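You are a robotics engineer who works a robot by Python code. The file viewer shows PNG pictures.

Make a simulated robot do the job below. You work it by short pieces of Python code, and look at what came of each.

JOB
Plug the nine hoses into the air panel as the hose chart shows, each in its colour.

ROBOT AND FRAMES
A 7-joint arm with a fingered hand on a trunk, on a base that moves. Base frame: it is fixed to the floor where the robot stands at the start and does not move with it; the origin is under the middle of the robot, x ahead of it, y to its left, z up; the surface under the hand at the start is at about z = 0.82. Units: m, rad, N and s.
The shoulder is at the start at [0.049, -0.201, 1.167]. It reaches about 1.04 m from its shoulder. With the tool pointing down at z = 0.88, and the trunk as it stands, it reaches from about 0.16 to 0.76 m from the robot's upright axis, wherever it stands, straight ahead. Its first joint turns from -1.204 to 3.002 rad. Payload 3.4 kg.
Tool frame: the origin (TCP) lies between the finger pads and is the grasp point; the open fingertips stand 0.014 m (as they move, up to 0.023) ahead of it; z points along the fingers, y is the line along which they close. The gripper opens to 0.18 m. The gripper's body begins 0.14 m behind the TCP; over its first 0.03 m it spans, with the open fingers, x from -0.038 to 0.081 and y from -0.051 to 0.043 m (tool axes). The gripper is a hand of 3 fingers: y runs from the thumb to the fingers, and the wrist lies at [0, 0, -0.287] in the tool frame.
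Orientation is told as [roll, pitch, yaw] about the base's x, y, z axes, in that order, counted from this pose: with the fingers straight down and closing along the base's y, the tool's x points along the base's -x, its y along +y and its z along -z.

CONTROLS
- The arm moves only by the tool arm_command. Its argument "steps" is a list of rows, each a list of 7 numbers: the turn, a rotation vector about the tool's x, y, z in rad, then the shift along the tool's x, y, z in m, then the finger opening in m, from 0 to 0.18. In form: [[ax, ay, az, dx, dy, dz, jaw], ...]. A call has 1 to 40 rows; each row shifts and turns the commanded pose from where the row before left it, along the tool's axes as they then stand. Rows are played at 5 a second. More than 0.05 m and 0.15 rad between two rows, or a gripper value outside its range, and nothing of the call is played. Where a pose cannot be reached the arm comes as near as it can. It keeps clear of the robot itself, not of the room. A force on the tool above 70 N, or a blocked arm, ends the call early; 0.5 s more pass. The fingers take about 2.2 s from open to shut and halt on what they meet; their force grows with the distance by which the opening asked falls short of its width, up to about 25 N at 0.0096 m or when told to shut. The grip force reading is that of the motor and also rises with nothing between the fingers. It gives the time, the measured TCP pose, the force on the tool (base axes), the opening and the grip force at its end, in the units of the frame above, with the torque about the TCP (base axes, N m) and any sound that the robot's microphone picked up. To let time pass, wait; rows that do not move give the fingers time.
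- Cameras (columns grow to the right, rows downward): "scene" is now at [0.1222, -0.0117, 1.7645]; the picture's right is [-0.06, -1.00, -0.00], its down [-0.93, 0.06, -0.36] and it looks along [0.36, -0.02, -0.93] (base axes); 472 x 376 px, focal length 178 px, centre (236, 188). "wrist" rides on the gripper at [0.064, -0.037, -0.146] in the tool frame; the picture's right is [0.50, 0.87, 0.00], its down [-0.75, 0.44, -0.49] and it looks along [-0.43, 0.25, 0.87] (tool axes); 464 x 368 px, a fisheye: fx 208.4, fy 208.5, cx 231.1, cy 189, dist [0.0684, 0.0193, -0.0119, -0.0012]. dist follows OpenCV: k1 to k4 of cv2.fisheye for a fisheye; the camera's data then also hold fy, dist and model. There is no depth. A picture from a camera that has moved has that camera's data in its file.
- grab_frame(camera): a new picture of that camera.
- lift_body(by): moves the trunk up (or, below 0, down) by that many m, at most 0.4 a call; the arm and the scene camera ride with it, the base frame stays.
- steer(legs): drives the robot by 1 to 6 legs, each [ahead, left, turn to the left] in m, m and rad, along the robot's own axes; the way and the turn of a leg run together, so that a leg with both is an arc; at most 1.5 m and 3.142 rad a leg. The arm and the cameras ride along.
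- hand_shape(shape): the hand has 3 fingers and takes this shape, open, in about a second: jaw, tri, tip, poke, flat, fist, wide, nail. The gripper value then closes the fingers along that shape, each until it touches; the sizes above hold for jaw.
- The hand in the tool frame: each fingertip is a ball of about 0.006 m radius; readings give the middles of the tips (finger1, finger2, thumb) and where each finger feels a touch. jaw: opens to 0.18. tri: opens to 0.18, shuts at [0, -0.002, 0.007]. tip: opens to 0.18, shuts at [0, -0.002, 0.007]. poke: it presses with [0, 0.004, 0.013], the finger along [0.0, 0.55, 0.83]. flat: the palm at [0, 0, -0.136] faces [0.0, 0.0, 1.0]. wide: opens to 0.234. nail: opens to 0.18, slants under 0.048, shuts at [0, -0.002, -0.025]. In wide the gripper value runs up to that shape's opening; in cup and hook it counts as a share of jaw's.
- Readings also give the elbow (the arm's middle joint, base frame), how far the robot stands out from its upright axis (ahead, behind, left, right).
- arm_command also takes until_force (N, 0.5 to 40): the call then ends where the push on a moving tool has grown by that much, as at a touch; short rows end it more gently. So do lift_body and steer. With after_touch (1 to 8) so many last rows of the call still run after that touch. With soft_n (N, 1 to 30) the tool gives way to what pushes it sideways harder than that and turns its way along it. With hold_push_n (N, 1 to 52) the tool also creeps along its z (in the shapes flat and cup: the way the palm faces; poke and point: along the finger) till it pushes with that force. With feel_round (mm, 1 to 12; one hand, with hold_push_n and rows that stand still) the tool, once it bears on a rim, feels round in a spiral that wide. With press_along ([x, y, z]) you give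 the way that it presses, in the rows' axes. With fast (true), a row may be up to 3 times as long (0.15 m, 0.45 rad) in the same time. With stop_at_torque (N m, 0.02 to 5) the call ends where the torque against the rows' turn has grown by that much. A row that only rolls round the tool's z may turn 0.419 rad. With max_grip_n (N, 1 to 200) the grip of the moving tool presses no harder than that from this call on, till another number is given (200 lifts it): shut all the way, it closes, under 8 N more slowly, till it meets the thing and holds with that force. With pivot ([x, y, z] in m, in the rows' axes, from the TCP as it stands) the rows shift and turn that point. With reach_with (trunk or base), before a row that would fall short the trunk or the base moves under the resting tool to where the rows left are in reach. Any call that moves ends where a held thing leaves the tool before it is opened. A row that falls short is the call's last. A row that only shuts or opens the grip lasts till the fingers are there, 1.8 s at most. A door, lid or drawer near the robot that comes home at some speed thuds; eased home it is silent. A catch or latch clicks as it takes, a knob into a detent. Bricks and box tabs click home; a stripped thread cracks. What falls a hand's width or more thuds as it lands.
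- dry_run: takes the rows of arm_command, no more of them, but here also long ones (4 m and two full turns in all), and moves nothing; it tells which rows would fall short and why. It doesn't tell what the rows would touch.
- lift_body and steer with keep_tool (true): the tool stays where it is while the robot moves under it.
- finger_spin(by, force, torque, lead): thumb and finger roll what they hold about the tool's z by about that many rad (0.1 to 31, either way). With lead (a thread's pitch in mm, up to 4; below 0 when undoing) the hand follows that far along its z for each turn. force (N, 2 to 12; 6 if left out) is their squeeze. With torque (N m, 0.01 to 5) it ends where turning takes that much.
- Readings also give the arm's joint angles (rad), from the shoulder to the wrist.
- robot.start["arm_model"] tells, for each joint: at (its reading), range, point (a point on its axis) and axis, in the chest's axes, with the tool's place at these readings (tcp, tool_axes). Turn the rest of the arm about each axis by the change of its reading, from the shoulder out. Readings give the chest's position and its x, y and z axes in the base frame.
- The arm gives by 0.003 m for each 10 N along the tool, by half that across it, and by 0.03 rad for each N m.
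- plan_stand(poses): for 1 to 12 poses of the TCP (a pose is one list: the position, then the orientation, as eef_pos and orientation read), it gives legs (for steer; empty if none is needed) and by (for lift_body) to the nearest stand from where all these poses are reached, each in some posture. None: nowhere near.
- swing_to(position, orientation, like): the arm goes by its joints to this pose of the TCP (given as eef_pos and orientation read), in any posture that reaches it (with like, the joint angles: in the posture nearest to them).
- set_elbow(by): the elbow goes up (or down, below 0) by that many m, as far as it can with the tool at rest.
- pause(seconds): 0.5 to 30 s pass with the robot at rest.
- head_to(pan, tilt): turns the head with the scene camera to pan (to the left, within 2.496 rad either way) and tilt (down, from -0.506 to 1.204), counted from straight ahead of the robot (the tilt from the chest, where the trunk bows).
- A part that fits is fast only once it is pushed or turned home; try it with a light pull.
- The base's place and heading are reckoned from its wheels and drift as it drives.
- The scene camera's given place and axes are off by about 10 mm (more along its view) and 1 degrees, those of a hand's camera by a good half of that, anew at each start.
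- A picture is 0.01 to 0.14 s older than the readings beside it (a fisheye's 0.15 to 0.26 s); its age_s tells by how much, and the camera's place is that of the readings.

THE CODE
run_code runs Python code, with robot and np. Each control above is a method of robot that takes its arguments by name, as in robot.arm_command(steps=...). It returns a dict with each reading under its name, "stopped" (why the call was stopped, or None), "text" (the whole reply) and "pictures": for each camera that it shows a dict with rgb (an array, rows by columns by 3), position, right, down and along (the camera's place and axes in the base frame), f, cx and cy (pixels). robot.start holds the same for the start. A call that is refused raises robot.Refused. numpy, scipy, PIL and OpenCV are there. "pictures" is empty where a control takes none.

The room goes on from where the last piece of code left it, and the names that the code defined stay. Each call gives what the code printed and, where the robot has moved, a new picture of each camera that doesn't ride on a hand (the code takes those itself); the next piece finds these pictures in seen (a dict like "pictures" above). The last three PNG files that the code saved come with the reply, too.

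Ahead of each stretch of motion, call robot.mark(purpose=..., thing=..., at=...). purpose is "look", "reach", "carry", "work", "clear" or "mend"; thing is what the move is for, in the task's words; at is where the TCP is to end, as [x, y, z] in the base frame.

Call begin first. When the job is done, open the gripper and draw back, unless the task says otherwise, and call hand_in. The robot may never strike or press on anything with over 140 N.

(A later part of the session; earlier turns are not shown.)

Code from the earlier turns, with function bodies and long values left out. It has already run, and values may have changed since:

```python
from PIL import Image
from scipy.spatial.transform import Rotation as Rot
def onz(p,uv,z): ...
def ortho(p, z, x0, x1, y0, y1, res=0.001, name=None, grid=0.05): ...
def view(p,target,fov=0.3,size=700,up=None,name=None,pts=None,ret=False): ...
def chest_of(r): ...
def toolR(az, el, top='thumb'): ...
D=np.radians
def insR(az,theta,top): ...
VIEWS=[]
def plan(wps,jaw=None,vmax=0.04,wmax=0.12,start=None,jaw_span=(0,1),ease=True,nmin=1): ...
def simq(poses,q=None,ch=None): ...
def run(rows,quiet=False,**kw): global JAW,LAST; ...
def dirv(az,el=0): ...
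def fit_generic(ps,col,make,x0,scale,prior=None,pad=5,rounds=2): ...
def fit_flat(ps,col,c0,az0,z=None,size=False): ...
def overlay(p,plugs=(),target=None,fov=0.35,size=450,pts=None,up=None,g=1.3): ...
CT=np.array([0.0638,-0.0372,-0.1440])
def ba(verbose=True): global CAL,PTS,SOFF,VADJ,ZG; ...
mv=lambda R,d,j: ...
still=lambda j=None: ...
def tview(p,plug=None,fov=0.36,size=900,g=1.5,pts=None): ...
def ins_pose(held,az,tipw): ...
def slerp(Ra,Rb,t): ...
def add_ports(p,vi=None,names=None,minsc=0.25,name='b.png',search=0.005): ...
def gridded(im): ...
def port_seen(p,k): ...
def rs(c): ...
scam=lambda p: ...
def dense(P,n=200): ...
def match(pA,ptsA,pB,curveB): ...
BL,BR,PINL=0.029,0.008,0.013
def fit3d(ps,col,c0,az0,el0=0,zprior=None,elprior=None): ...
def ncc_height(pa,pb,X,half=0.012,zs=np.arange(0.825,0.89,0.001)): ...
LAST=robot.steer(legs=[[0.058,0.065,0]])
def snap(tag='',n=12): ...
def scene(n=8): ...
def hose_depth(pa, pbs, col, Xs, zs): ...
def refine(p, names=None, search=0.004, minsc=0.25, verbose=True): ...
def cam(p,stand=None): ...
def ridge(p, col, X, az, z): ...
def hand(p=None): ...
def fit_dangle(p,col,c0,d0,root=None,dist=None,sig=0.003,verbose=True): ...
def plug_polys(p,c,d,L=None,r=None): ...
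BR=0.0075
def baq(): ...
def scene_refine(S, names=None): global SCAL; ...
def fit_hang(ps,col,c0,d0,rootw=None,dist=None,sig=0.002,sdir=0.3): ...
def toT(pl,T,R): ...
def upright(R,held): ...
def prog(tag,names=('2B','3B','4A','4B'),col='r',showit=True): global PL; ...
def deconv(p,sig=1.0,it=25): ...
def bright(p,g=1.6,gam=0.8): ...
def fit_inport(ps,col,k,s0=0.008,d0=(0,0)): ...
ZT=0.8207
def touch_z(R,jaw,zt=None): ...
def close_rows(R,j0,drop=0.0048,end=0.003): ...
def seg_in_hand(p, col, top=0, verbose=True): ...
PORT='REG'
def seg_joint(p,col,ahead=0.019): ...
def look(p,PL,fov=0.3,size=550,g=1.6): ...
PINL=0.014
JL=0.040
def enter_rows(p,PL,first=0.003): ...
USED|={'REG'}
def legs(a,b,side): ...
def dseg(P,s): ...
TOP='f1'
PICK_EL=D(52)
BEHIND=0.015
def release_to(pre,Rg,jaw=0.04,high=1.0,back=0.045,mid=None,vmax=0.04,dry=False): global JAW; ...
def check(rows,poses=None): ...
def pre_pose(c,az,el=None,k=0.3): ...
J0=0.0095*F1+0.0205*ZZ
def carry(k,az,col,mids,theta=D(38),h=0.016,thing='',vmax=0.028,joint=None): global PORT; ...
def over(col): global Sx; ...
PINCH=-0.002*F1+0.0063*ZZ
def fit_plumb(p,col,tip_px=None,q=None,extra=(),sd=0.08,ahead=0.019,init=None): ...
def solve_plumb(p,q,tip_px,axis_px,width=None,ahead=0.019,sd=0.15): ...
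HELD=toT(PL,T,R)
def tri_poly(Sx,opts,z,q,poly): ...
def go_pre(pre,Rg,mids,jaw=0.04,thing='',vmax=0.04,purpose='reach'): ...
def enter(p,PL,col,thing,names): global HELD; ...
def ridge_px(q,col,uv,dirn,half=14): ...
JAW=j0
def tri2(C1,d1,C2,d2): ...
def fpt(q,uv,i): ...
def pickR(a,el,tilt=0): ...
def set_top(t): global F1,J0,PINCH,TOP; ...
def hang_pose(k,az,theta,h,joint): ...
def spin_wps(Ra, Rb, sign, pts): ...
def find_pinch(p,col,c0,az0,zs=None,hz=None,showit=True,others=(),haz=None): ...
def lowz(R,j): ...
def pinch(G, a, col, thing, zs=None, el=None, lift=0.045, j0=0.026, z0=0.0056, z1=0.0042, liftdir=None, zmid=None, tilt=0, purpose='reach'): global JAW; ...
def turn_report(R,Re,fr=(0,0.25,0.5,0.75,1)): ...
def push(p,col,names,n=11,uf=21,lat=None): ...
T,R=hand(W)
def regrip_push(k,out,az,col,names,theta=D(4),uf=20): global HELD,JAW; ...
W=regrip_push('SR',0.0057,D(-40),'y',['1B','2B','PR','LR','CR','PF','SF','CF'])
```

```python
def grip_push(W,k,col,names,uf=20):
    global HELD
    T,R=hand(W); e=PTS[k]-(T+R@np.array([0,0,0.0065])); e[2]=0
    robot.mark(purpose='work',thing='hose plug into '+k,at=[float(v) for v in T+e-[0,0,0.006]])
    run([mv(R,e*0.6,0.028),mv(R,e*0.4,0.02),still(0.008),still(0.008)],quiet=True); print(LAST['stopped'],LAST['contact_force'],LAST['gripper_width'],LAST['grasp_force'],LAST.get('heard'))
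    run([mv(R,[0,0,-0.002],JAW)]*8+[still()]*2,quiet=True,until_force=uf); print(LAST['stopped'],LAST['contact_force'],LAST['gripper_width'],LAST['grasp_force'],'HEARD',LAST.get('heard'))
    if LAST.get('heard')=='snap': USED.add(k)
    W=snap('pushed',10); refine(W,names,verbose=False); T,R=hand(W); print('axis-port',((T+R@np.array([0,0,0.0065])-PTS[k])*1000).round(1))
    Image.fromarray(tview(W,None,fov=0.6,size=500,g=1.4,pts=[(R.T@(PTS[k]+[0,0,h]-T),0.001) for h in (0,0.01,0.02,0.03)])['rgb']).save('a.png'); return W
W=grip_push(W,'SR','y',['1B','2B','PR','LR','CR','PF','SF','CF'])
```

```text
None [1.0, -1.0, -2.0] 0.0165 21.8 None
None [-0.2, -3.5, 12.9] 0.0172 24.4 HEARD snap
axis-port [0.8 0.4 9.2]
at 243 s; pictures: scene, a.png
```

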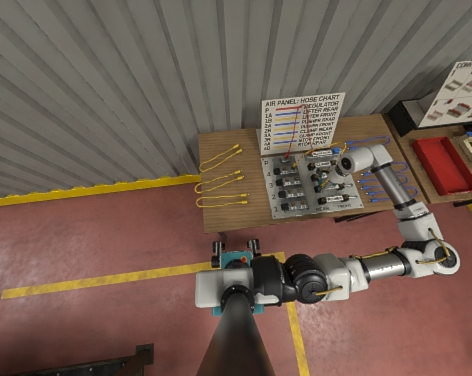

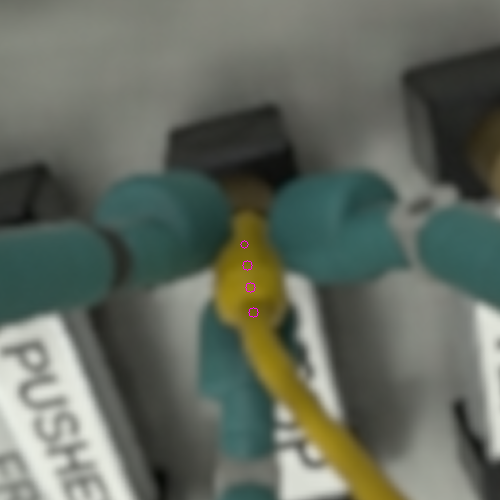

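```python
print(LAST['joint angles'],USED)
Sx=scene(); o=ortho(bright(cam(Sx),1.2),0.8277,0.36,0.90,0.22,0.70,0.0007,'o.png',0.05)
ch=chest_of(LAST); q0=np.array(LAST['joint angles'])
T,R=hand(W)
for top in ('f1','thumb'):
    Rg=toolR(D(-88),PICK_EL,top); P=np.array([0.483,0.40,0.835])
    for sign in (1,-1):
        wps=spin_wps(R,Rg,sign,[(0.51,0.0,0.99,0.1),(0.48,0.15,1.0,0.4),(0.475,0.3,0.98,0.7),(0.48,0.40,0.92,0.95),(*P,1.0)])
        rows,poses=plan(wps,start=(T,R),vmax=0.04,wmax=0.135); qs=simq(poses); print(top,sign,len(rows),qs[-1][0].round(2),round(max(e for _,e in qs),4))
        if max(e for _,e in qs)<0.02:
            for azi in (90,60,30,0):
                Re=insR(D(azi),D(38),top); pe=PTS['3B']+[0,0,0.076]
                _,p3=plan([(np.array([0.49,0.36,0.96]),slerp(Rg,Re,0.2)),(np.array([0.54,0.22,1.0]),slerp(Rg,Re,0.6)),(pe,Re)],start=(P,Rg)); q3=simq(p3,q=qs[-1][0]); print('   ',azi,q3[-1][0].round(2),round(max(e for _,e in q3),4))
```

```text
[2.206, 1.548, -2.04, 1.855, -1.604, 1.597, -2.142] {'P', 'REG', 'SR', '4B'}
roll 1.87
f1 1 20 [ 1.94 -0.04 -2.13  1.7  -1.34  1.65  1.03] 0.0
    90 [ 1.67  1.41 -1.62  1.49 -0.9   1.48 -0.49] 0.0
    60 [ 1.69  1.62 -1.63  1.79 -1.03  1.14  0.04] 0.0
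    30 [ 1.75  1.73 -1.61  2.07 -1.42  0.97  0.81] 0.0
    0 [ 1.83  1.64 -1.58  2.29 -1.89  1.17  1.75] 0.0
roll -4.41
f1 -1 36 [ 1.69  0.07 -1.86  1.7  -1.58  1.95 -3.  ] 0.7076
roll 3.96
thumb 1 33 [ 2.16 -0.19 -2.35  1.71 -1.11  1.39  3.  ] 0.0071
    90 [ 1.74  1.41 -1.7   1.49 -0.89  1.47  1.6 ] 0.0033
    60 [ 1.79  1.62 -1.72  1.79 -1.04  1.15  2.13] 0.0041
    30 [ 1.94  1.74 -1.77  2.06 -1.44  1.    2.91] 0.0303
    0 [ 2.46  1.67 -2.17  2.29 -1.9   1.23  3.  ] 0.3116
roll -2.32
thumb -1 22 [ 1.77  0.05 -1.94  1.69 -1.5   1.86 -3.  ] 0.0388
at 243 s; pictures: o.png
```

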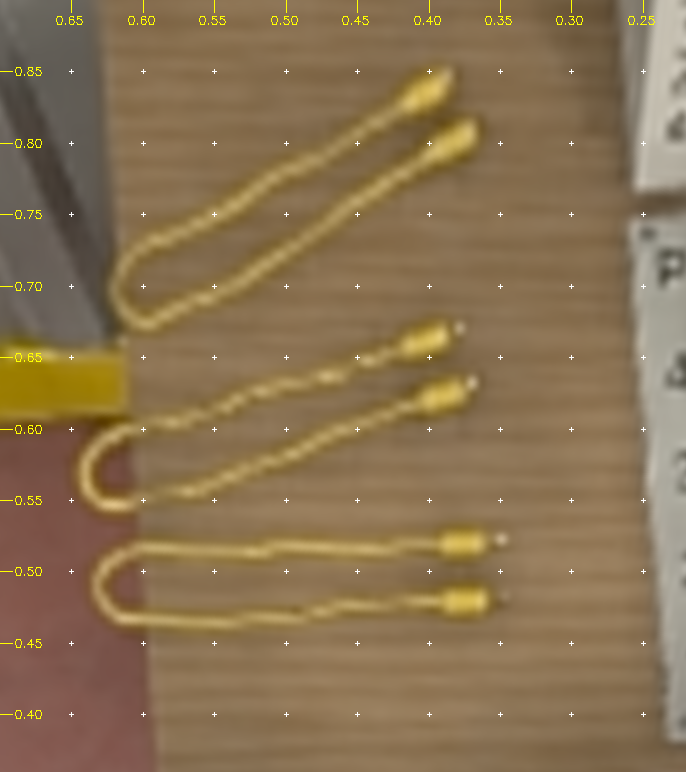

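```python
set_top('f1'); T,R=hand(W)
c1=np.array([0.481,0.373,0.8277]); az1=D(-88)
pre,Rg=pre_pose(c1-dirv(az1)*0.018,az1,k=0.27); print(pre)
r1=[mv(R,[0,0,0.004],0.022),mv(R,[0,0,0.004],0.036)]; JAW=0.036; T1=T+[0,0,0.004]
wps=spin_wps(R,Rg,1,[(T[0]-0.006,T[1]+0.005,0.935,0.0),(T[0]-0.04,T[1]+0.035,0.965,0.08),(0.475,0.15,0.975,0.45),(0.48,0.31,0.955,0.8),(pre[0],pre[1]-0.008,pre[2]+0.025,0.97),(*pre,1.0)])
rows,poses=plan(wps,start=(T1,R),vmax=0.04,wmax=0.135)
if check(r1+rows):
    robot.mark(purpose='clear',thing='yellow hose at STOP REAR',at=[float(v) for v in wps[1][0]]); run(r1+rows[:4],quiet=True)
    robot.mark(purpose='reach',thing='yellow hose for 3B',at=[float(v) for v in pre]); run(rows[4:]+[still()]*3,quiet=True); print(LAST['stopped'],LAST['eef_pos'],LAST['joint angles'],LAST.get('heard'))
W=snap('pre',12); Sx=scene()
Image.fromarray(view(bright(cam(Sx),1.2),[0.6,0.05,0.9],0.7,700,up=[1,0,0])).save('s.png')
G,a=find_pinch(W,'y',c1,az1)
```

```text
[0.4966906  0.41971469 0.87643054]
roll 1.87
21 every row is in reach
None [0.494, 0.4209, 0.874] [2.012, -0.051, -2.072, 1.667, -1.276, 1.705, 0.99] None
plug [0.4846 0.3747 0.8277] az -89 hose az -87 pinch [0.483  0.4057 0.8262] cost 4.7
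at 249 s; pictures: scene, s.png, a.png
```

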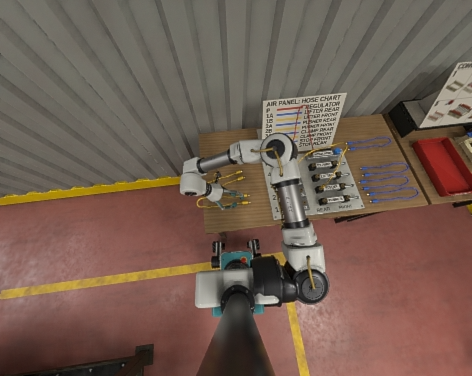

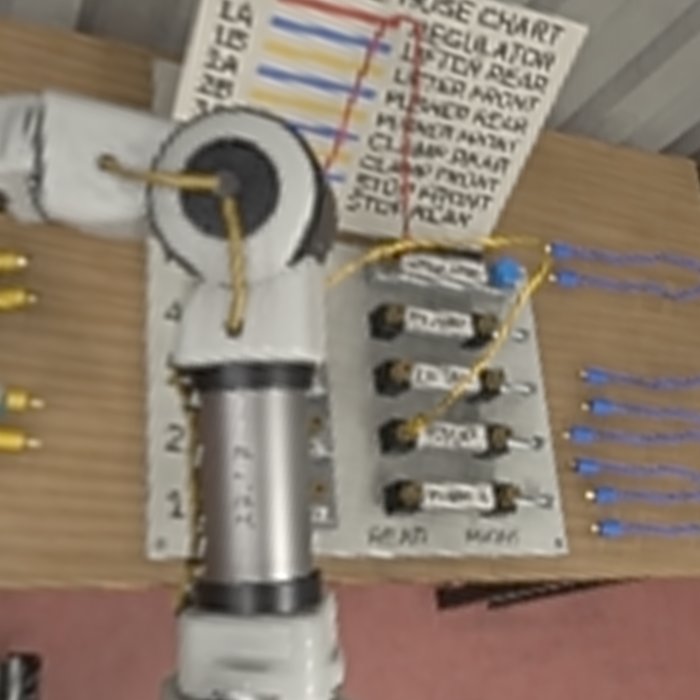

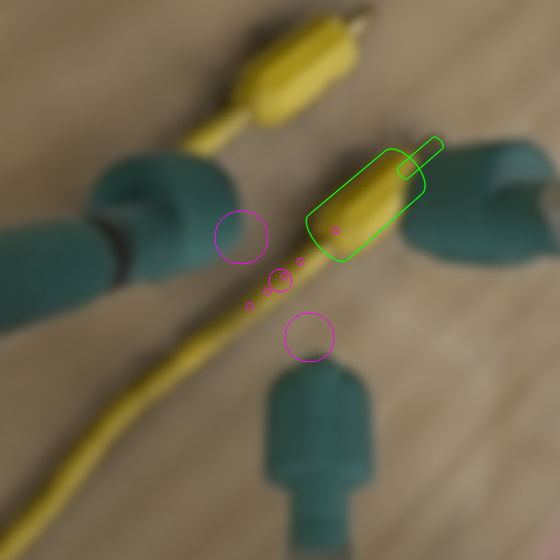

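```python
ok=pinch(G,a,'y','yellow hose for 3B',z0=0.0056,z1=0.004)
```

```text
14 every row is in reach
None w 0.0127 grip 17.9 F [-0.2, 1.0, 5.4] [[0.004, 0.0029, 0.0039], [-0.0059, 0.0042, 0.0045], [-0.0002, -0.0084, 0.005]] 252.6
None w 0.0099 grip 11.5 [[0.003, 0.0021, 0.0052], [-0.0062, 0.0038, 0.006], [0.0, -0.0088, 0.0061]] [2.0, -0.026, -2.082, 1.733, -1.302, 1.693, 1.019]
at 254 s; pictures: scene, a.png
```

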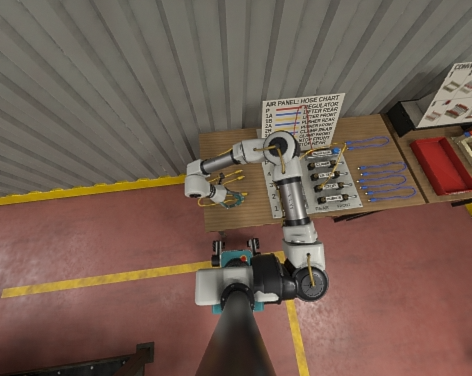

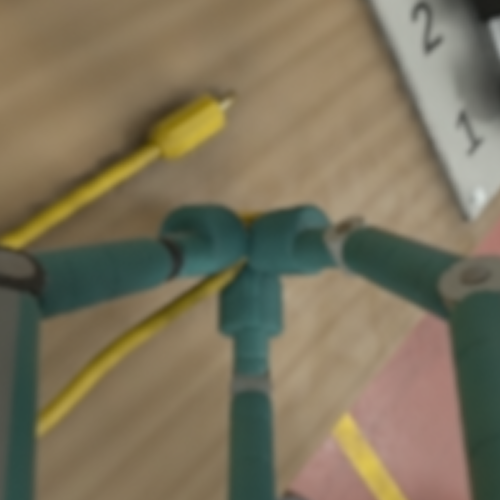

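```python
T,R=hand(); turn_report(R,insR(D(85),D(38),TOP),(0,0.5,1))
W_=carry('3B',D(85),'y',[(0.49,0.37,0.945,0.18),(0.53,0.235,0.995,0.6),(0.575,0.12,0.99,0.92)],thing='yellow hose to 3B')
PL=fit_plumb(W_,'y'); q=look(W_,PL)
```

```text
t 0.00 body az   93 el  52 | hose exit az   93 el  13 | cam [0.06 0.06 0.14]
t 0.50 body az  178 el  89 | hose exit az   91 el  51 | cam [ 0.06 -0.04  0.15]
t 1.00 body az  -95 el  52 | hose exit az   85 el  89 | cam [ 0.05 -0.12  0.09]
17 every row is in reach | model: end [ 1.6   1.45 -1.58  1.52 -0.91  1.43 -0.44] err 0.0000
None w 0.0077 grip 11.0 F [0.04, -0.08, -0.48]
ports ['1A', '3A', '3B', '4A', 'LR'] adj [-0.1  0.3 -0.3 -0.1 -0.1  0.4] rms px 0.12
joint in hand [ 6.9  7.4 21.1] dir [ 0.005  0.093 -0.996] tip-port [-3.6  3.6 14.8] 2.04
at 259 s; pictures: scene, s.png, a.png
```

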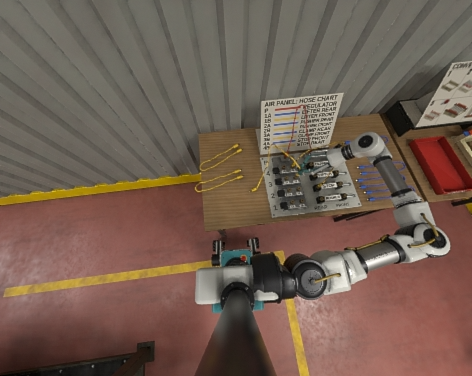

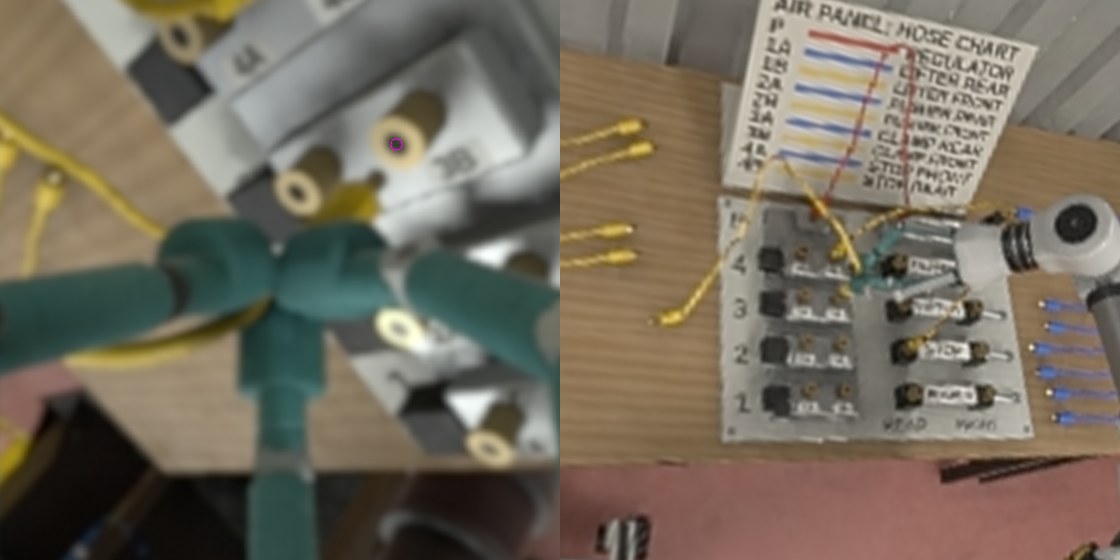

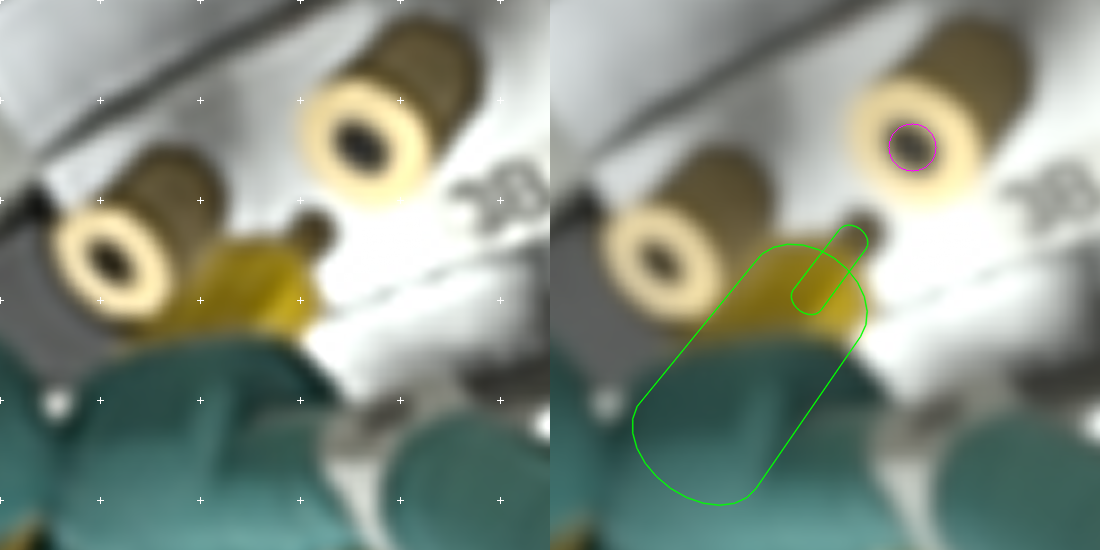

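```python
print(LAST['fingertips'])
PL=solve_plumb(W_,q,(312,233),(222,323))
Image.fromarray(np.hstack([tview(W_,None,fov=1.7,size=650,g=1.4)['rgb'],tview(W_,None,fov=0.45,size=650,g=1.8)['rgb']])).save('s.png')
```

```text
[[0.0029, 0.0032, 0.0051], [-0.0062, 0.0038, 0.006], [0.0, -0.0088, 0.0061]]
joint in hand [ 8.1  4.5 21.5] dir [-0.053  0.002 -0.999] tip-port [-2.7  0.2 14.6]
at 259 s; pictures: s.png
```

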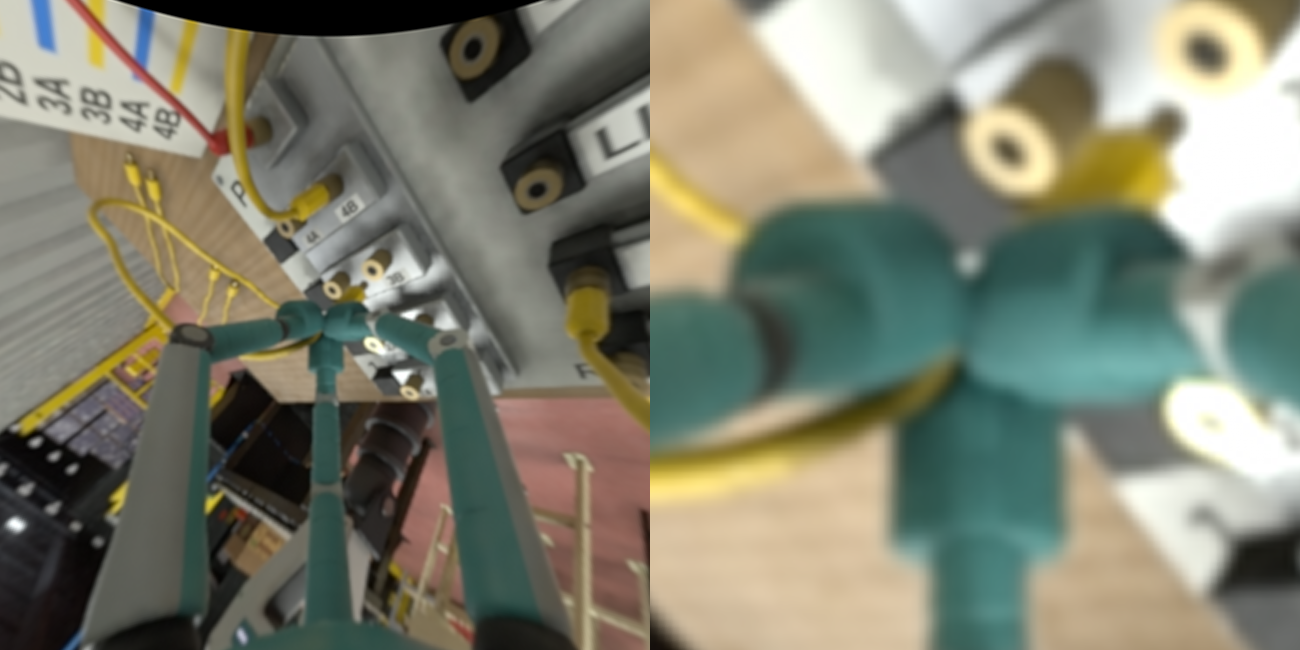

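```python
NM=['1A','3A','4A','LR','CR','2B']
W=enter(W_,PL,'y','yellow hose plug into 3B',NM)
```

```text
None [-0.45, 0.22, 0.44] 0.0077 11.4
if rigid: tip-port [-0.8  1.1 -2.2]
at 262 s; pictures: scene, a.png
```

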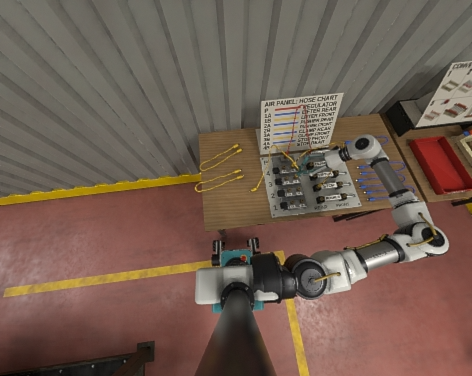

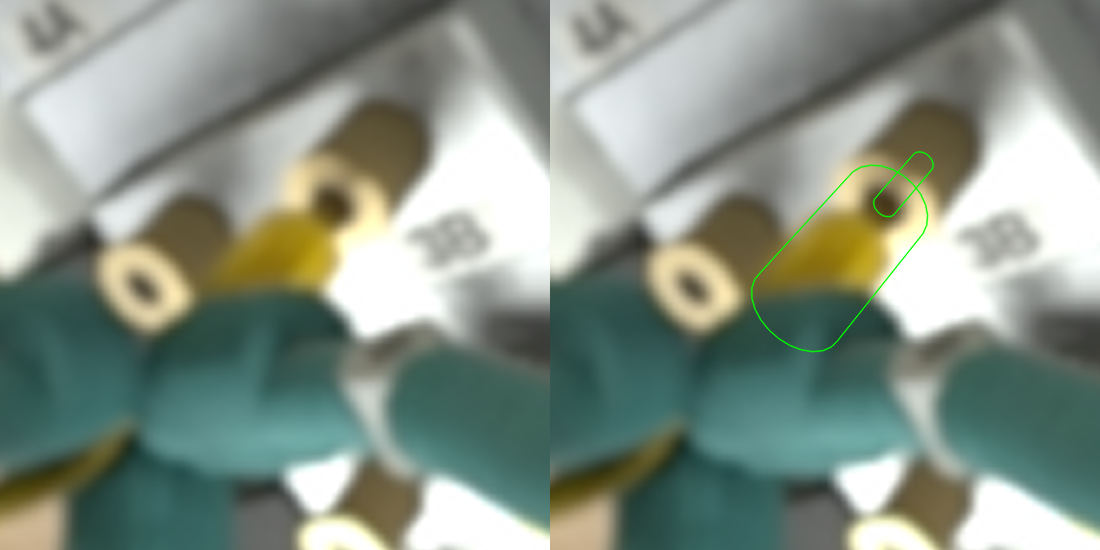

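```python
def push1(p,col,names,uf=10,bias=0.001):
    T,R=hand(p); e=PTS[PORT]-(T+R@PINCH); hd=R[:,2].copy(); hd[2]=0; hd/=np.linalg.norm(hd); e[2]=0; e=e+hd*bias; print('shift',(e*1000).round(1))
    rows=[mv(R,[e[0]/3,e[1]/3,-0.0013],JAW)]*3+[mv(R,[0,0,-0.002],JAW)]*4
    run(rows+[still(),still()],quiet=True,until_force=uf); print(LAST['stopped'],LAST.get('mean force'),LAST['contact_force'],LAST['gripper_width'],LAST['grasp_force'],'HEARD',LAST.get('heard'))
    if LAST.get('heard')=='snap': USED.add(PORT)
    W=prog(PORT+' push',names=names,col=col); T,R=hand(W); print('pinch-port',((T+R@PINCH-PTS[PORT])*1000).round(1),LAST['fingertips']); return W
W=push1(W,'y',NM,bias=0)
```

```text
shift [-1.1 -0.5  0. ]
None [0.32, -0.4, 6.35] [0.3, 0.0, 6.1] 0.0081 25.3 HEARD None
if rigid: tip-port [ -0.9   0.7 -11.2]
pinch-port [ 0.8  0.1 47.7] [[0.0012, 0.002, 0.0041], [-0.007, 0.0029, 0.0058], [-0.0005, -0.0057, 0.005]]
at 264 s; pictures: scene, a.png
```

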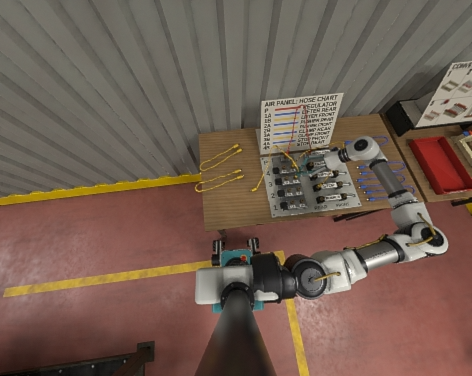

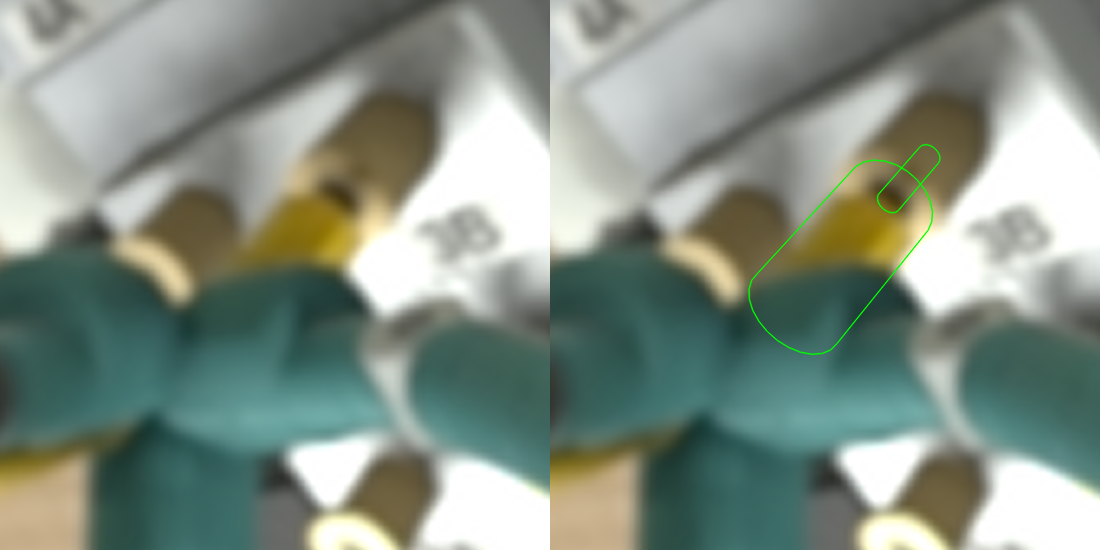

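```python
def push2(p,col,names,theta=D(14),uf=16,depth=0.018):
    T,R=hand(p); pw=T+R@PINCH; z=R[:,2]; az=np.arctan2(z[1],z[0]); th=np.arccos(-z[2]); ax=np.cross(z,[0,0,-1.]); ax/=np.linalg.norm(ax)
    rows=[]; n=4; Tp,Rp=T,R
    for i in range(1,n+1):
        Rn=Rot.from_rotvec(ax*(th-theta)*i/n).as_matrix()@R; Tn=pw+[0,0,-0.001*i]-Rn@PINCH
        rows.append([*Rot.from_matrix(Rp.T@Rn).as_rotvec(),*(Rp.T@(Tn-Tp)),JAW]); Tp,Rp=Tn,Rn
    rows=[[float(v) for v in r] for r in rows]+[mv(Rp,[0,0,-0.002],JAW)]*int(depth/0.002)
    if not check(rows): return p
    run(rows+[still(),still()],quiet=True,until_force=uf); print(LAST['stopped'],LAST.get('mean force'),LAST['contact_force'],LAST['gripper_width'],LAST['grasp_force'],'HEARD',LAST.get('heard'))
    if LAST.get('heard')=='snap': USED.add(PORT)
    W=prog(PORT+' push',names=names,col=col); T,R=hand(W); print('pinch-port',((T+R@PINCH-PTS[PORT])*1000).round(1),LAST['fingertips']); return W
W=push2(W,'y',NM)
```

```text
13 every row is in reach
stopped in row 13: the force on the tool changed by as much as was asked; the commanded pose now lies on the row's line, as far along as the tool got None [1.1, 1.1, 6.3] 0.0084 24.6 HEARD snap
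if rigid: tip-port [  0.5 -20.8 -13. ]
pinch-port [ 4.   2.3 41.2] [[0.0002, 0.0027, 0.004], [-0.007, 0.0029, 0.0058], [-0.0005, -0.0057, 0.005]]
at 267 s; pictures: scene, a.png
```

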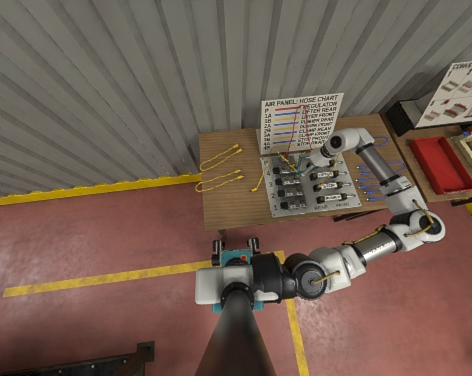

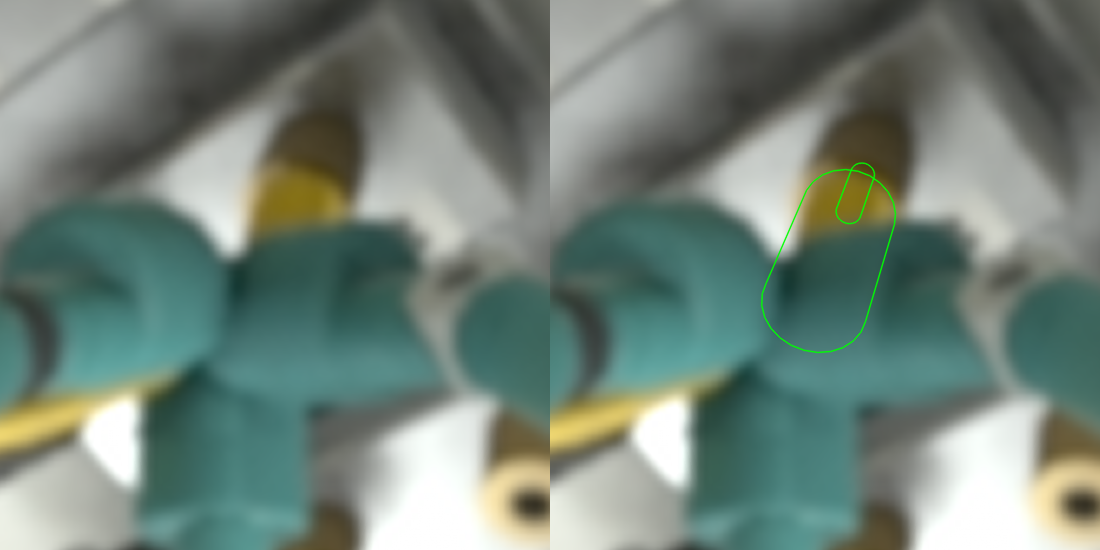

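```python
T,R=hand(W); Sx=scene()
x,cost=fit_flat([cam(Sx)],'y',np.array([0.57,0.305,0.8277]),D(110)); print(x,np.degrees(x[2]),LAST['joint angles'])
Rg=toolR(D(140),PICK_EL,'f1')
r1=[mv(R,[0,0,0.003],0.022),mv(R,[0,0,0.004],0.036)]; JAW=0.036; T1=T+[0,0,0.005]
wps=spin_wps(R,Rg,1,[(T[0]-0.012,T[1]-0.012,0.96,0.02),(T[0]-0.05,T[1]+0.0,0.985,0.15)])
rows,poses=plan(wps,start=(T1,R),vmax=0.025,wmax=0.135)
if check(r1+rows):
    robot.mark(purpose='clear',thing='yellow hose at 3B',at=[float(v) for v in wps[1][0]]); run(r1+rows+[still()]*2,quiet=True); print(LAST['stopped'],LAST['eef_pos'],LAST.get('heard'))
Sx=scene(); W=snap('rel3B',8); refine(W)
o=ortho(bright(cam(Sx),1.3),0.8277,0.42,0.95,-0.05,0.48,0.0008,'o.png',0.05)
Image.fromarray(tview(W,None,fov=1.8,size=700,g=1.3)['rgb']).save('s.png')
```

```text
[0.54490964 0.31365865 2.12242392] 121.60593273878338 [1.892, 1.34, -1.799, 1.691, -1.297, 1.456, -0.106]
roll 2.25
8 every row is in reach
None [0.5411, 0.0857, 0.9839] None
ports ['1A', '2A', '2B', '3A', '4A', 'PR', 'LR'] adj [ 0.3 -0.7 -0.2 -0.6 -1.   4.4] rms px 0.15
at 269 s; pictures: scene, o.png, s.png
```

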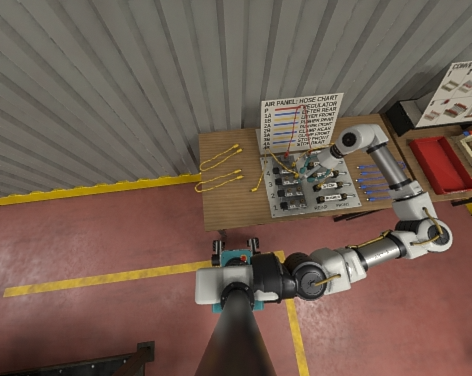

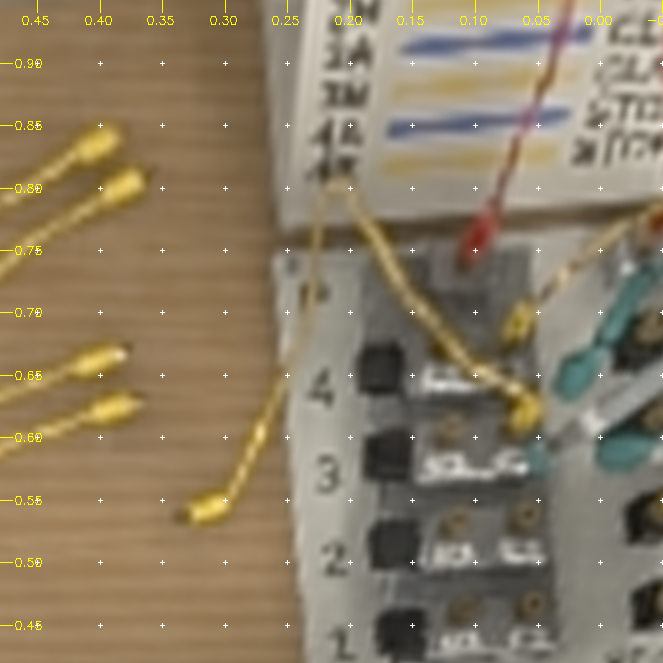

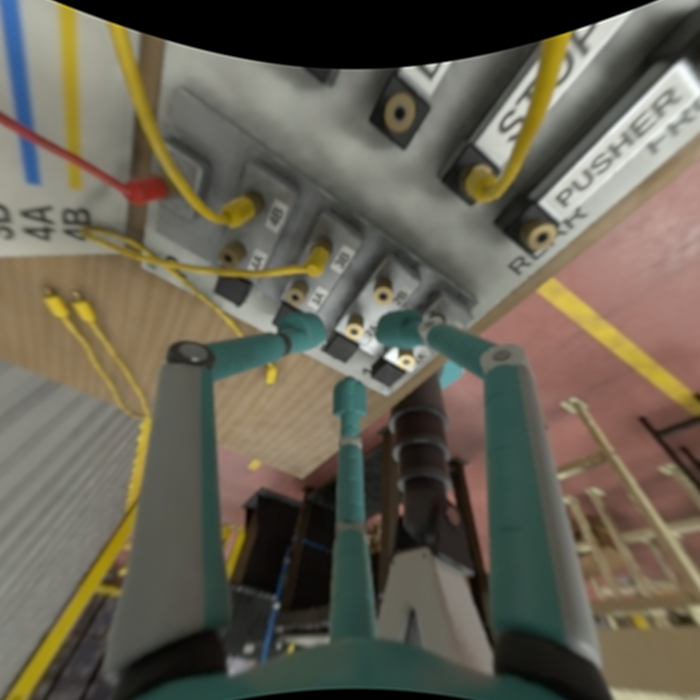

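```python
T,R=hand(W); az2=D(157); Rg=toolR(az2,PICK_EL,'f1'); Gp=np.array([0.566,0.295,0.838]); pre=Gp+Rg@(CT*0.27); print(pre)
wps=spin_wps(R,Rg,1,[(0.525,0.17,0.975,0.4),(0.54,0.25,0.94,0.8),(pre[0],pre[1]-0.003,pre[2]+0.02,0.97),(*pre,1.0)])
rows,poses=plan(wps,start=(T,R),vmax=0.04,wmax=0.135)
if check(rows,poses):
    robot.mark(purpose='reach',thing='yellow hose from 3B, other plug',at=[float(v) for v in pre]); run(rows+[still()]*3,quiet=True); print(LAST['stopped'],LAST['eef_pos'],LAST['joint angles'])
    W=snap('pre',12); Sx=scene()
    Image.fromarray(np.hstack([tview(W,None,fov=1.2,size=600,g=1.3)['rgb'],view(bright(cam(Sx),1.2),[0.62,0.0,0.9],0.6,600,up=[1,0,0])])).save('s.png')
    G,a=find_pinch(W,'y',np.array([0.545,0.313,0.8277]),D(115),hz=0.83,haz=az2)
```

```text
[0.57409161 0.27275894 0.87473054]
roll 1.64
15 every row is in reach | model: end [ 1.67  0.72 -1.88  1.27 -0.95  1.7   1.94] err 0.0000
None [0.5716, 0.2744, 0.8754] [1.74, 0.724, -1.972, 1.318, -0.89, 1.658, 1.943]
plug [0.5469 0.311  0.8277] az 117 hose az 144 pinch [0.5661 0.2868 0.83  ] cost 13.9
at 273 s; pictures: scene, s.png, a.png
```

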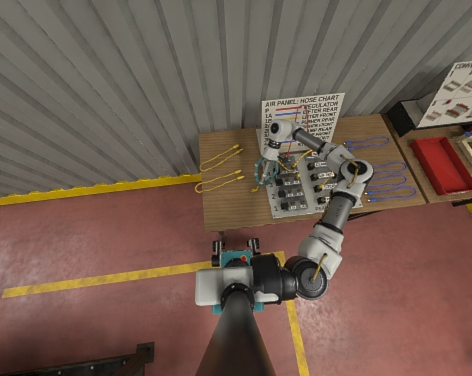

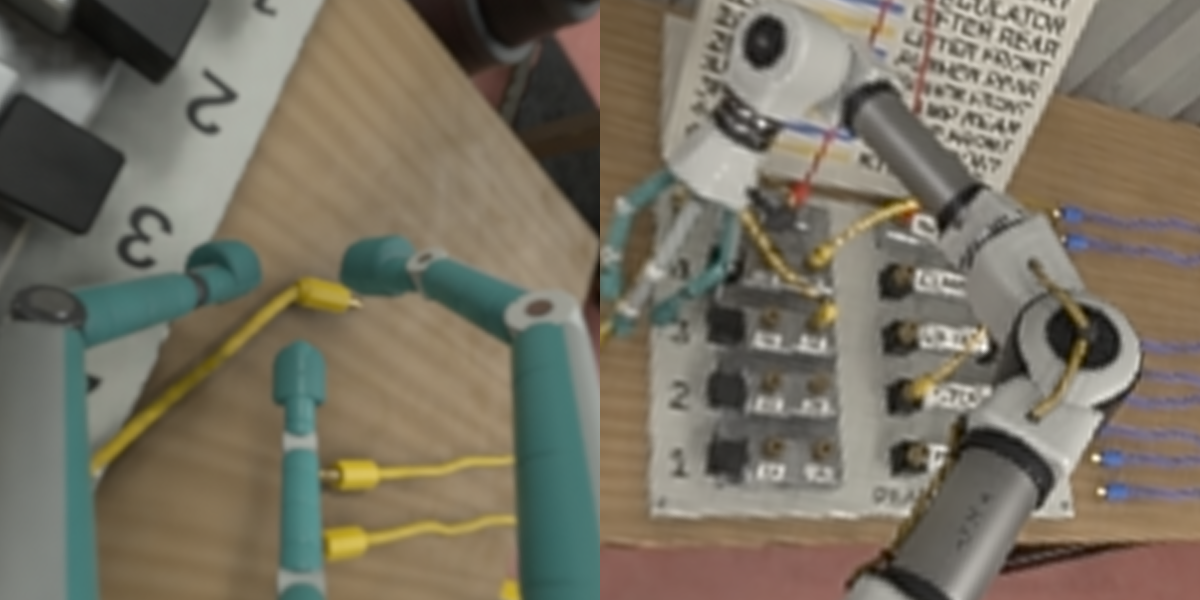

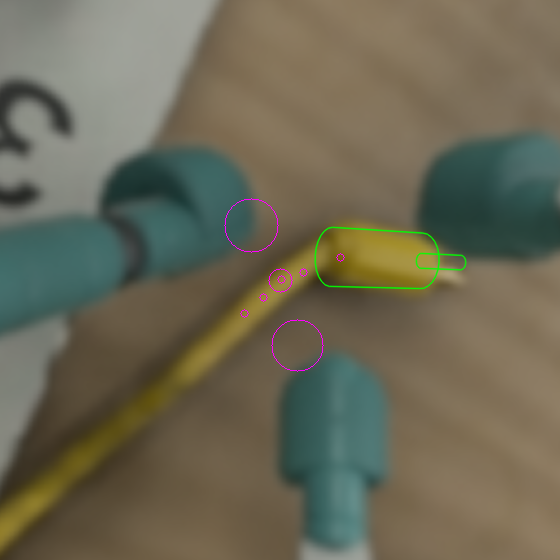

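```python
Wr_=[v for v in VIEWS if v.get('tag')=='rel3B'][-1]
def fit_rest(ps,col,c0,az0,zs=None):
    # plug resting on its pin tip or front edge, rear possibly lifted
    zs=ZT if zs is None else zs
    def mk(x):
        e=abs(x[3]); d=np.array([np.cos(x[2])*np.cos(e),np.sin(x[2])*np.cos(e),-np.sin(e)])
        h=max(0.007*np.cos(e)+BL/2*np.sin(e),0.002+(BL/2+PINL-0.002)*np.sin(e)); return np.array([x[0],x[1],zs+h]),d,BL,BR
    best=None
    for e0 in (0.03,0.25,0.5):
        x,cost=fit_generic(ps,col,mk,[c0[0],c0[1],az0,e0],[1e-3,1e-3,0.05,0.05])
        if best is None or cost<best[1]: best=(x,cost)
    x,cost=best; c,d,_,_=mk(x); J=c-d*(JL-PINL-BL/2); print('plug',c.round(4),'az %.0f el %.0f'%(np.degrees(x[2]),np.degrees(abs(x[3]))),'joint',J.round(4),round(cost,1)); return c,d
c,d=fit_rest([cam(W)],'y',[0.547,0.311],D(117))
c2,d2=fit_rest([cam(W),cam(Wr_)],'y',[0.547,0.311],D(117))
Image.fromarray(np.hstack([overlay(cam(W),[(c,d)],target=c,fov=0.35,size=450),overlay(cam(Wr_),[(c,d)],target=c+[0.03,-0.02,0.01],fov=0.45,size=450)])).save('a.png')
Xs=[ridge(cam(W),'y',np.array([0.5661,0.2868,0.83])-dirv(D(152))*s,D(152),0.83,) for s in (0,0.01,0.025,0.04,0.06,0.08)]
_=hose_depth(cam(W),[cam(Wr_)],'y',Xs,np.linspace(0.82,0.89,141))
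```

```text
plug [0.5479 0.309  0.8311] az 115 el 15 joint [0.5526 0.2989 0.8341] 11.1
plug [0.5478 0.3091 0.8305] az 114 el 12 joint [0.5524 0.2988 0.8329] 13.5
[0.3514 0.1771 0.5163] 0.0
[0. 0. 0.] 0.0
[0. 0. 0.] 0.0
[0.5928 0.2715 0.8061] 0.0
[0.6212 0.2622 0.8314] 0.5
[0.6387 0.2529 0.8325] 0.4
at 273 s; pictures: a.png
```

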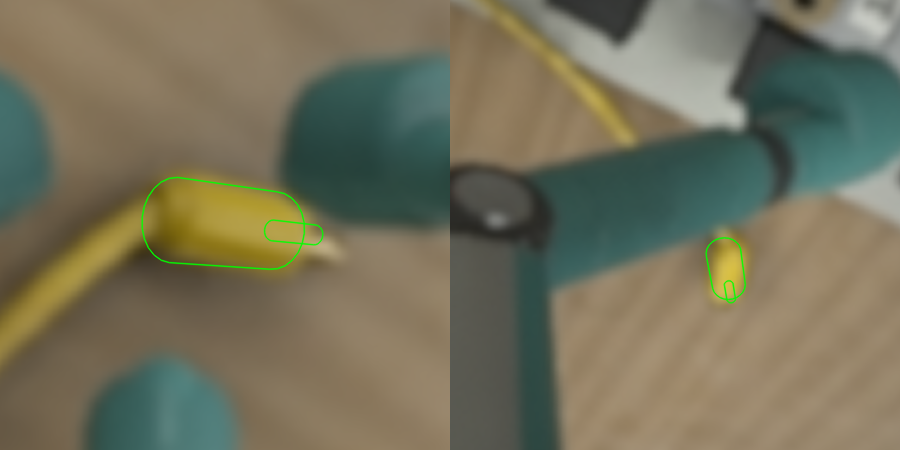

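```python
qv=view(cam(W),c,0.35,450,ret=True)
for zt,zj in [(0.8277,0.8277),(0.8255,0.830),(0.8227,0.8335),(0.8227,0.84)]:
    A=onz(qv,(342,257),zt); B=onz(qv,(163,213),zj); print(zt,zj,A.round(4),B.round(4),np.linalg.norm(A-B).round(4),np.degrees(np.arctan2(*(A-B)[1::-1])).round())
Image.fromarray(gridded(view(bright(deconv(cam(W),1.0,8),1.5),c+[0.008,-0.005,0],0.45,800))).save('a.png')
```

```text
0.8277 0.8277 [0.5381 0.3399 0.8277] [0.5518 0.298  0.8277] 0.0441 108.0
0.8255 0.83 [0.5374 0.3417 0.8255] [0.5524 0.2967 0.83  ] 0.0477 109.0
0.8227 0.8335 [0.5364 0.344  0.8227] [0.5535 0.2946 0.8335] 0.0534 109.0
0.8227 0.84 [0.5364 0.344  0.8227] [0.5553 0.2908 0.84  ] 0.0591 110.0
at 273 s; pictures: a.png
```

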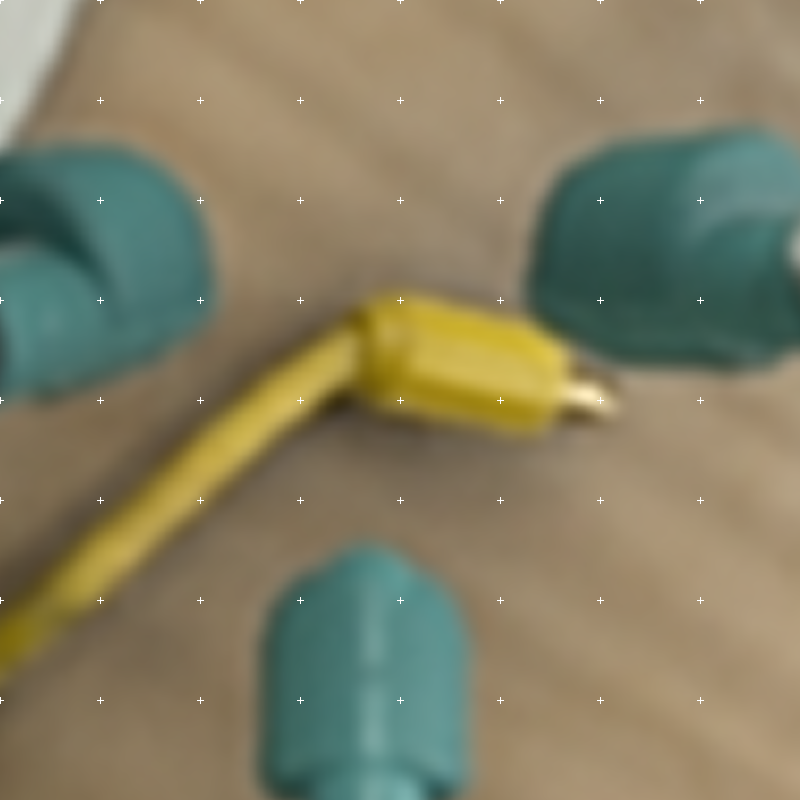

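```python
def hose_from(p,col,J,a,hz):
    q=cam(p); pts=[np.array(J,float)]
    for i in range(4):
        X=pts[-1]-dirv(a)*(0.012 if i==0 else 0.006); X[2]=hz; X=ridge(q,col,X,a,hz)
        if np.linalg.norm(X)<0.1: print('hose hidden at',i); X=pts[-1]-dirv(a)*0.006
        pts.append(X); v=pts[0]-X; a=np.arctan2(v[1],v[0]) if i>0 else a
    pts=np.array(pts); v=pts[1]-pts[-1]; v2=pts[0]-pts[-1]; v=v/np.linalg.norm(v)+v2/np.linalg.norm(v2); a=np.arctan2(v[1],v[0]); G=pts[2]+dirv(a)*((pts[0]-pts[2])@dirv(a)-BEHIND-0.0045)
    print(pts.round(4).tolist(),'az %.0f'%np.degrees(a),'pinch',G.round(4)); return G,a
G,a=hose_from(W,'y',[0.551,0.301,0.8277],D(150),0.8272)
if abs(np.degrees(a)-150)<12: ok=pinch(G,a,'y','yellow hose from 3B, other plug',z0=0.0056,z1=0.004)
```

```text
[[0.551, 0.301, 0.8277], [0.5598, 0.2922, 0.8272], [0.5647, 0.2888, 0.8272], [0.5706, 0.2864, 0.8272], [0.5762, 0.2839, 0.8272]] az 149 pinch [0.566  0.2881 0.8272]
13 every row is in reach
None w 0.0135 grip 24.2 F [-0.1, -1.1, 4.6] [[0.0032, 0.0004, 0.0031], [-0.0053, 0.0038, 0.004], [0.0002, -0.0075, 0.0051]] 276.1
None w 0.0128 grip 11.3 [[0.0025, 0.0008, 0.0038], [-0.0061, 0.0042, 0.0044], [0.0005, -0.0089, 0.0055]] [1.772, 0.78, -1.99, 1.414, -0.852, 1.564, 2.07]
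at 277 s; pictures: scene, a.png
```

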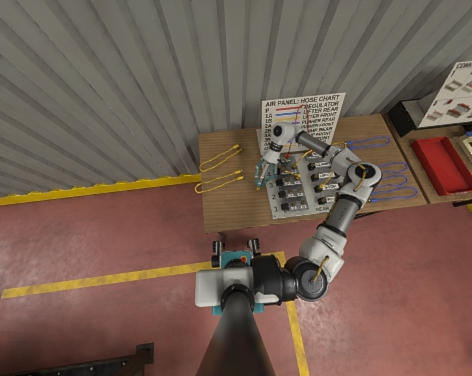

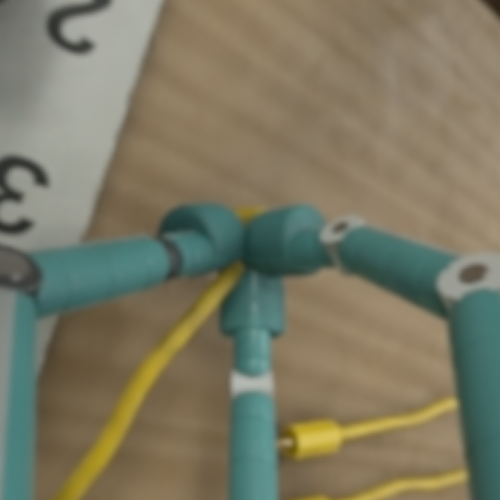

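```python
T,R=hand(); pe,Re=hang_pose('CF',D(75),D(38),0.016,J0); turn_report(R,Re,(0,0.2,0.4,0.6,0.8,1)); print(pe)
Rm=insR(D(-10),D(25),TOP); print(); turn_report(R,Rm,(0.5,1)); turn_report(Rm,Re,(0.33,0.66))
Sx=scene(); Image.fromarray(view(bright(cam(Sx),1.2),[0.62,0.0,0.9],0.6,700,up=[1,0,0])).save('s.png')
```

```text
t 0.00 body az  -31 el  52 | hose exit az  -31 el  13 | cam [ 0.02 -0.09  0.14]
t 0.20 body az  -35 el  62 | hose exit az  -17 el  25 | cam [ 0.01 -0.1   0.13]
t 0.40 body az  -53 el  69 | hose exit az   -5 el  39 | cam [ 0.01 -0.11  0.12]
t 0.60 body az  -83 el  69 | hose exit az    5 el  55 | cam [ 0.01 -0.12  0.11]
t 0.80 body az -101 el  62 | hose exit az   16 el  72 | cam [ 0.02 -0.13  0.1 ]
t 1.00 body az -105 el  52 | hose exit az   75 el  89 | cam [ 0.03 -0.13  0.09]
[ 0.67072964 -0.14248002  0.96061405]

t 0.50 body az  -45 el  83 | hose exit az  -23 el  44 | cam [-0.04 -0.06  0.14]
t 1.00 body az  170 el  65 | hose exit az  -10 el  76 | cam [-0.1  -0.05  0.12]
t 0.33 body az -158 el  61 | hose exit az    5 el  80 | cam [-0.08 -0.1   0.11]
t 0.66 body az -130 el  56 | hose exit az   23 el  84 | cam [-0.03 -0.13  0.1 ]
at 277 s; pictures: s.png
```

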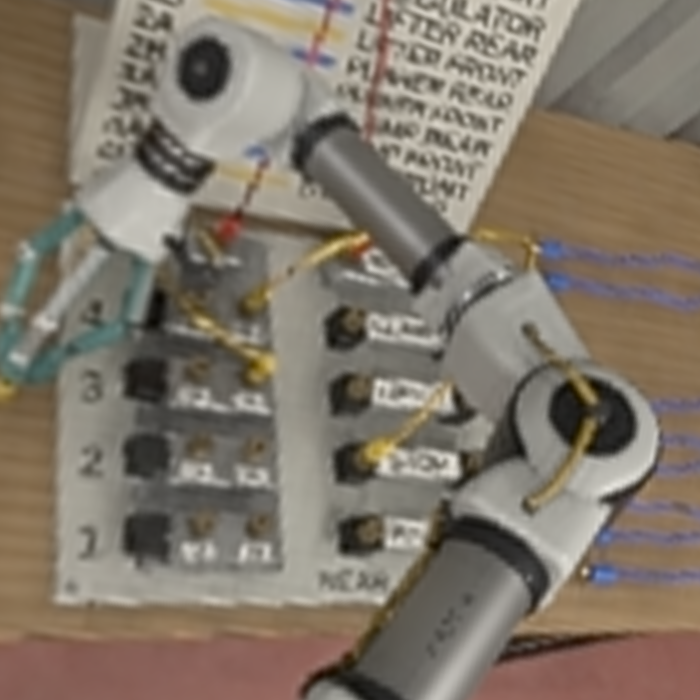

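```python
PORT='CF'
wps=[(np.array(m[:3]),slerp(R,Re,m[3])) for m in [(0.555,0.27,0.95,0.2),(0.52,0.15,1.02,0.5),(0.52,-0.02,1.04,0.7),(0.56,-0.14,1.035,0.85),(0.625,-0.19,0.995,1.0)]]
rows,poses=plan(wps,start=(T,R),vmax=0.032,wmax=0.11)
if check(rows,poses):
    robot.mark(purpose='carry',thing='yellow hose to CLAMP FRONT',at=[float(v) for v in pe]); run(rows+[still()]*2,quiet=True); print(LAST['stopped'],'w',LAST['gripper_width'],'grip',LAST['grasp_force'],'F',LAST.get('mean force'))
    W=snap('hover CF',10); refine(W); Sx=scene()
    Image.fromarray(np.hstack([tview(W,None,fov=1.6,size=650,g=1.3,pts=[(hand(W)[1].T@(PTS[PORT]-hand(W)[0]),0.003)])['rgb'],view(bright(cam(Sx),1.2),[0.62,-0.05,0.95],0.6,650,up=[1,0,0])])).save('s.png')
```

```text
25 every row is in reach | model: end [ 1.72  1.08 -1.57  0.13 -1.06  2.   -1.08] err 0.0000
None w 0.0121 grip 10.7 F [-0.05, 0.1, -0.22]
ports ['LF', 'CF'] adj [-0.2  0.8  0.6  1.4  0.1  0.2] rms px 0.06
at 284 s; pictures: scene, s.png
```

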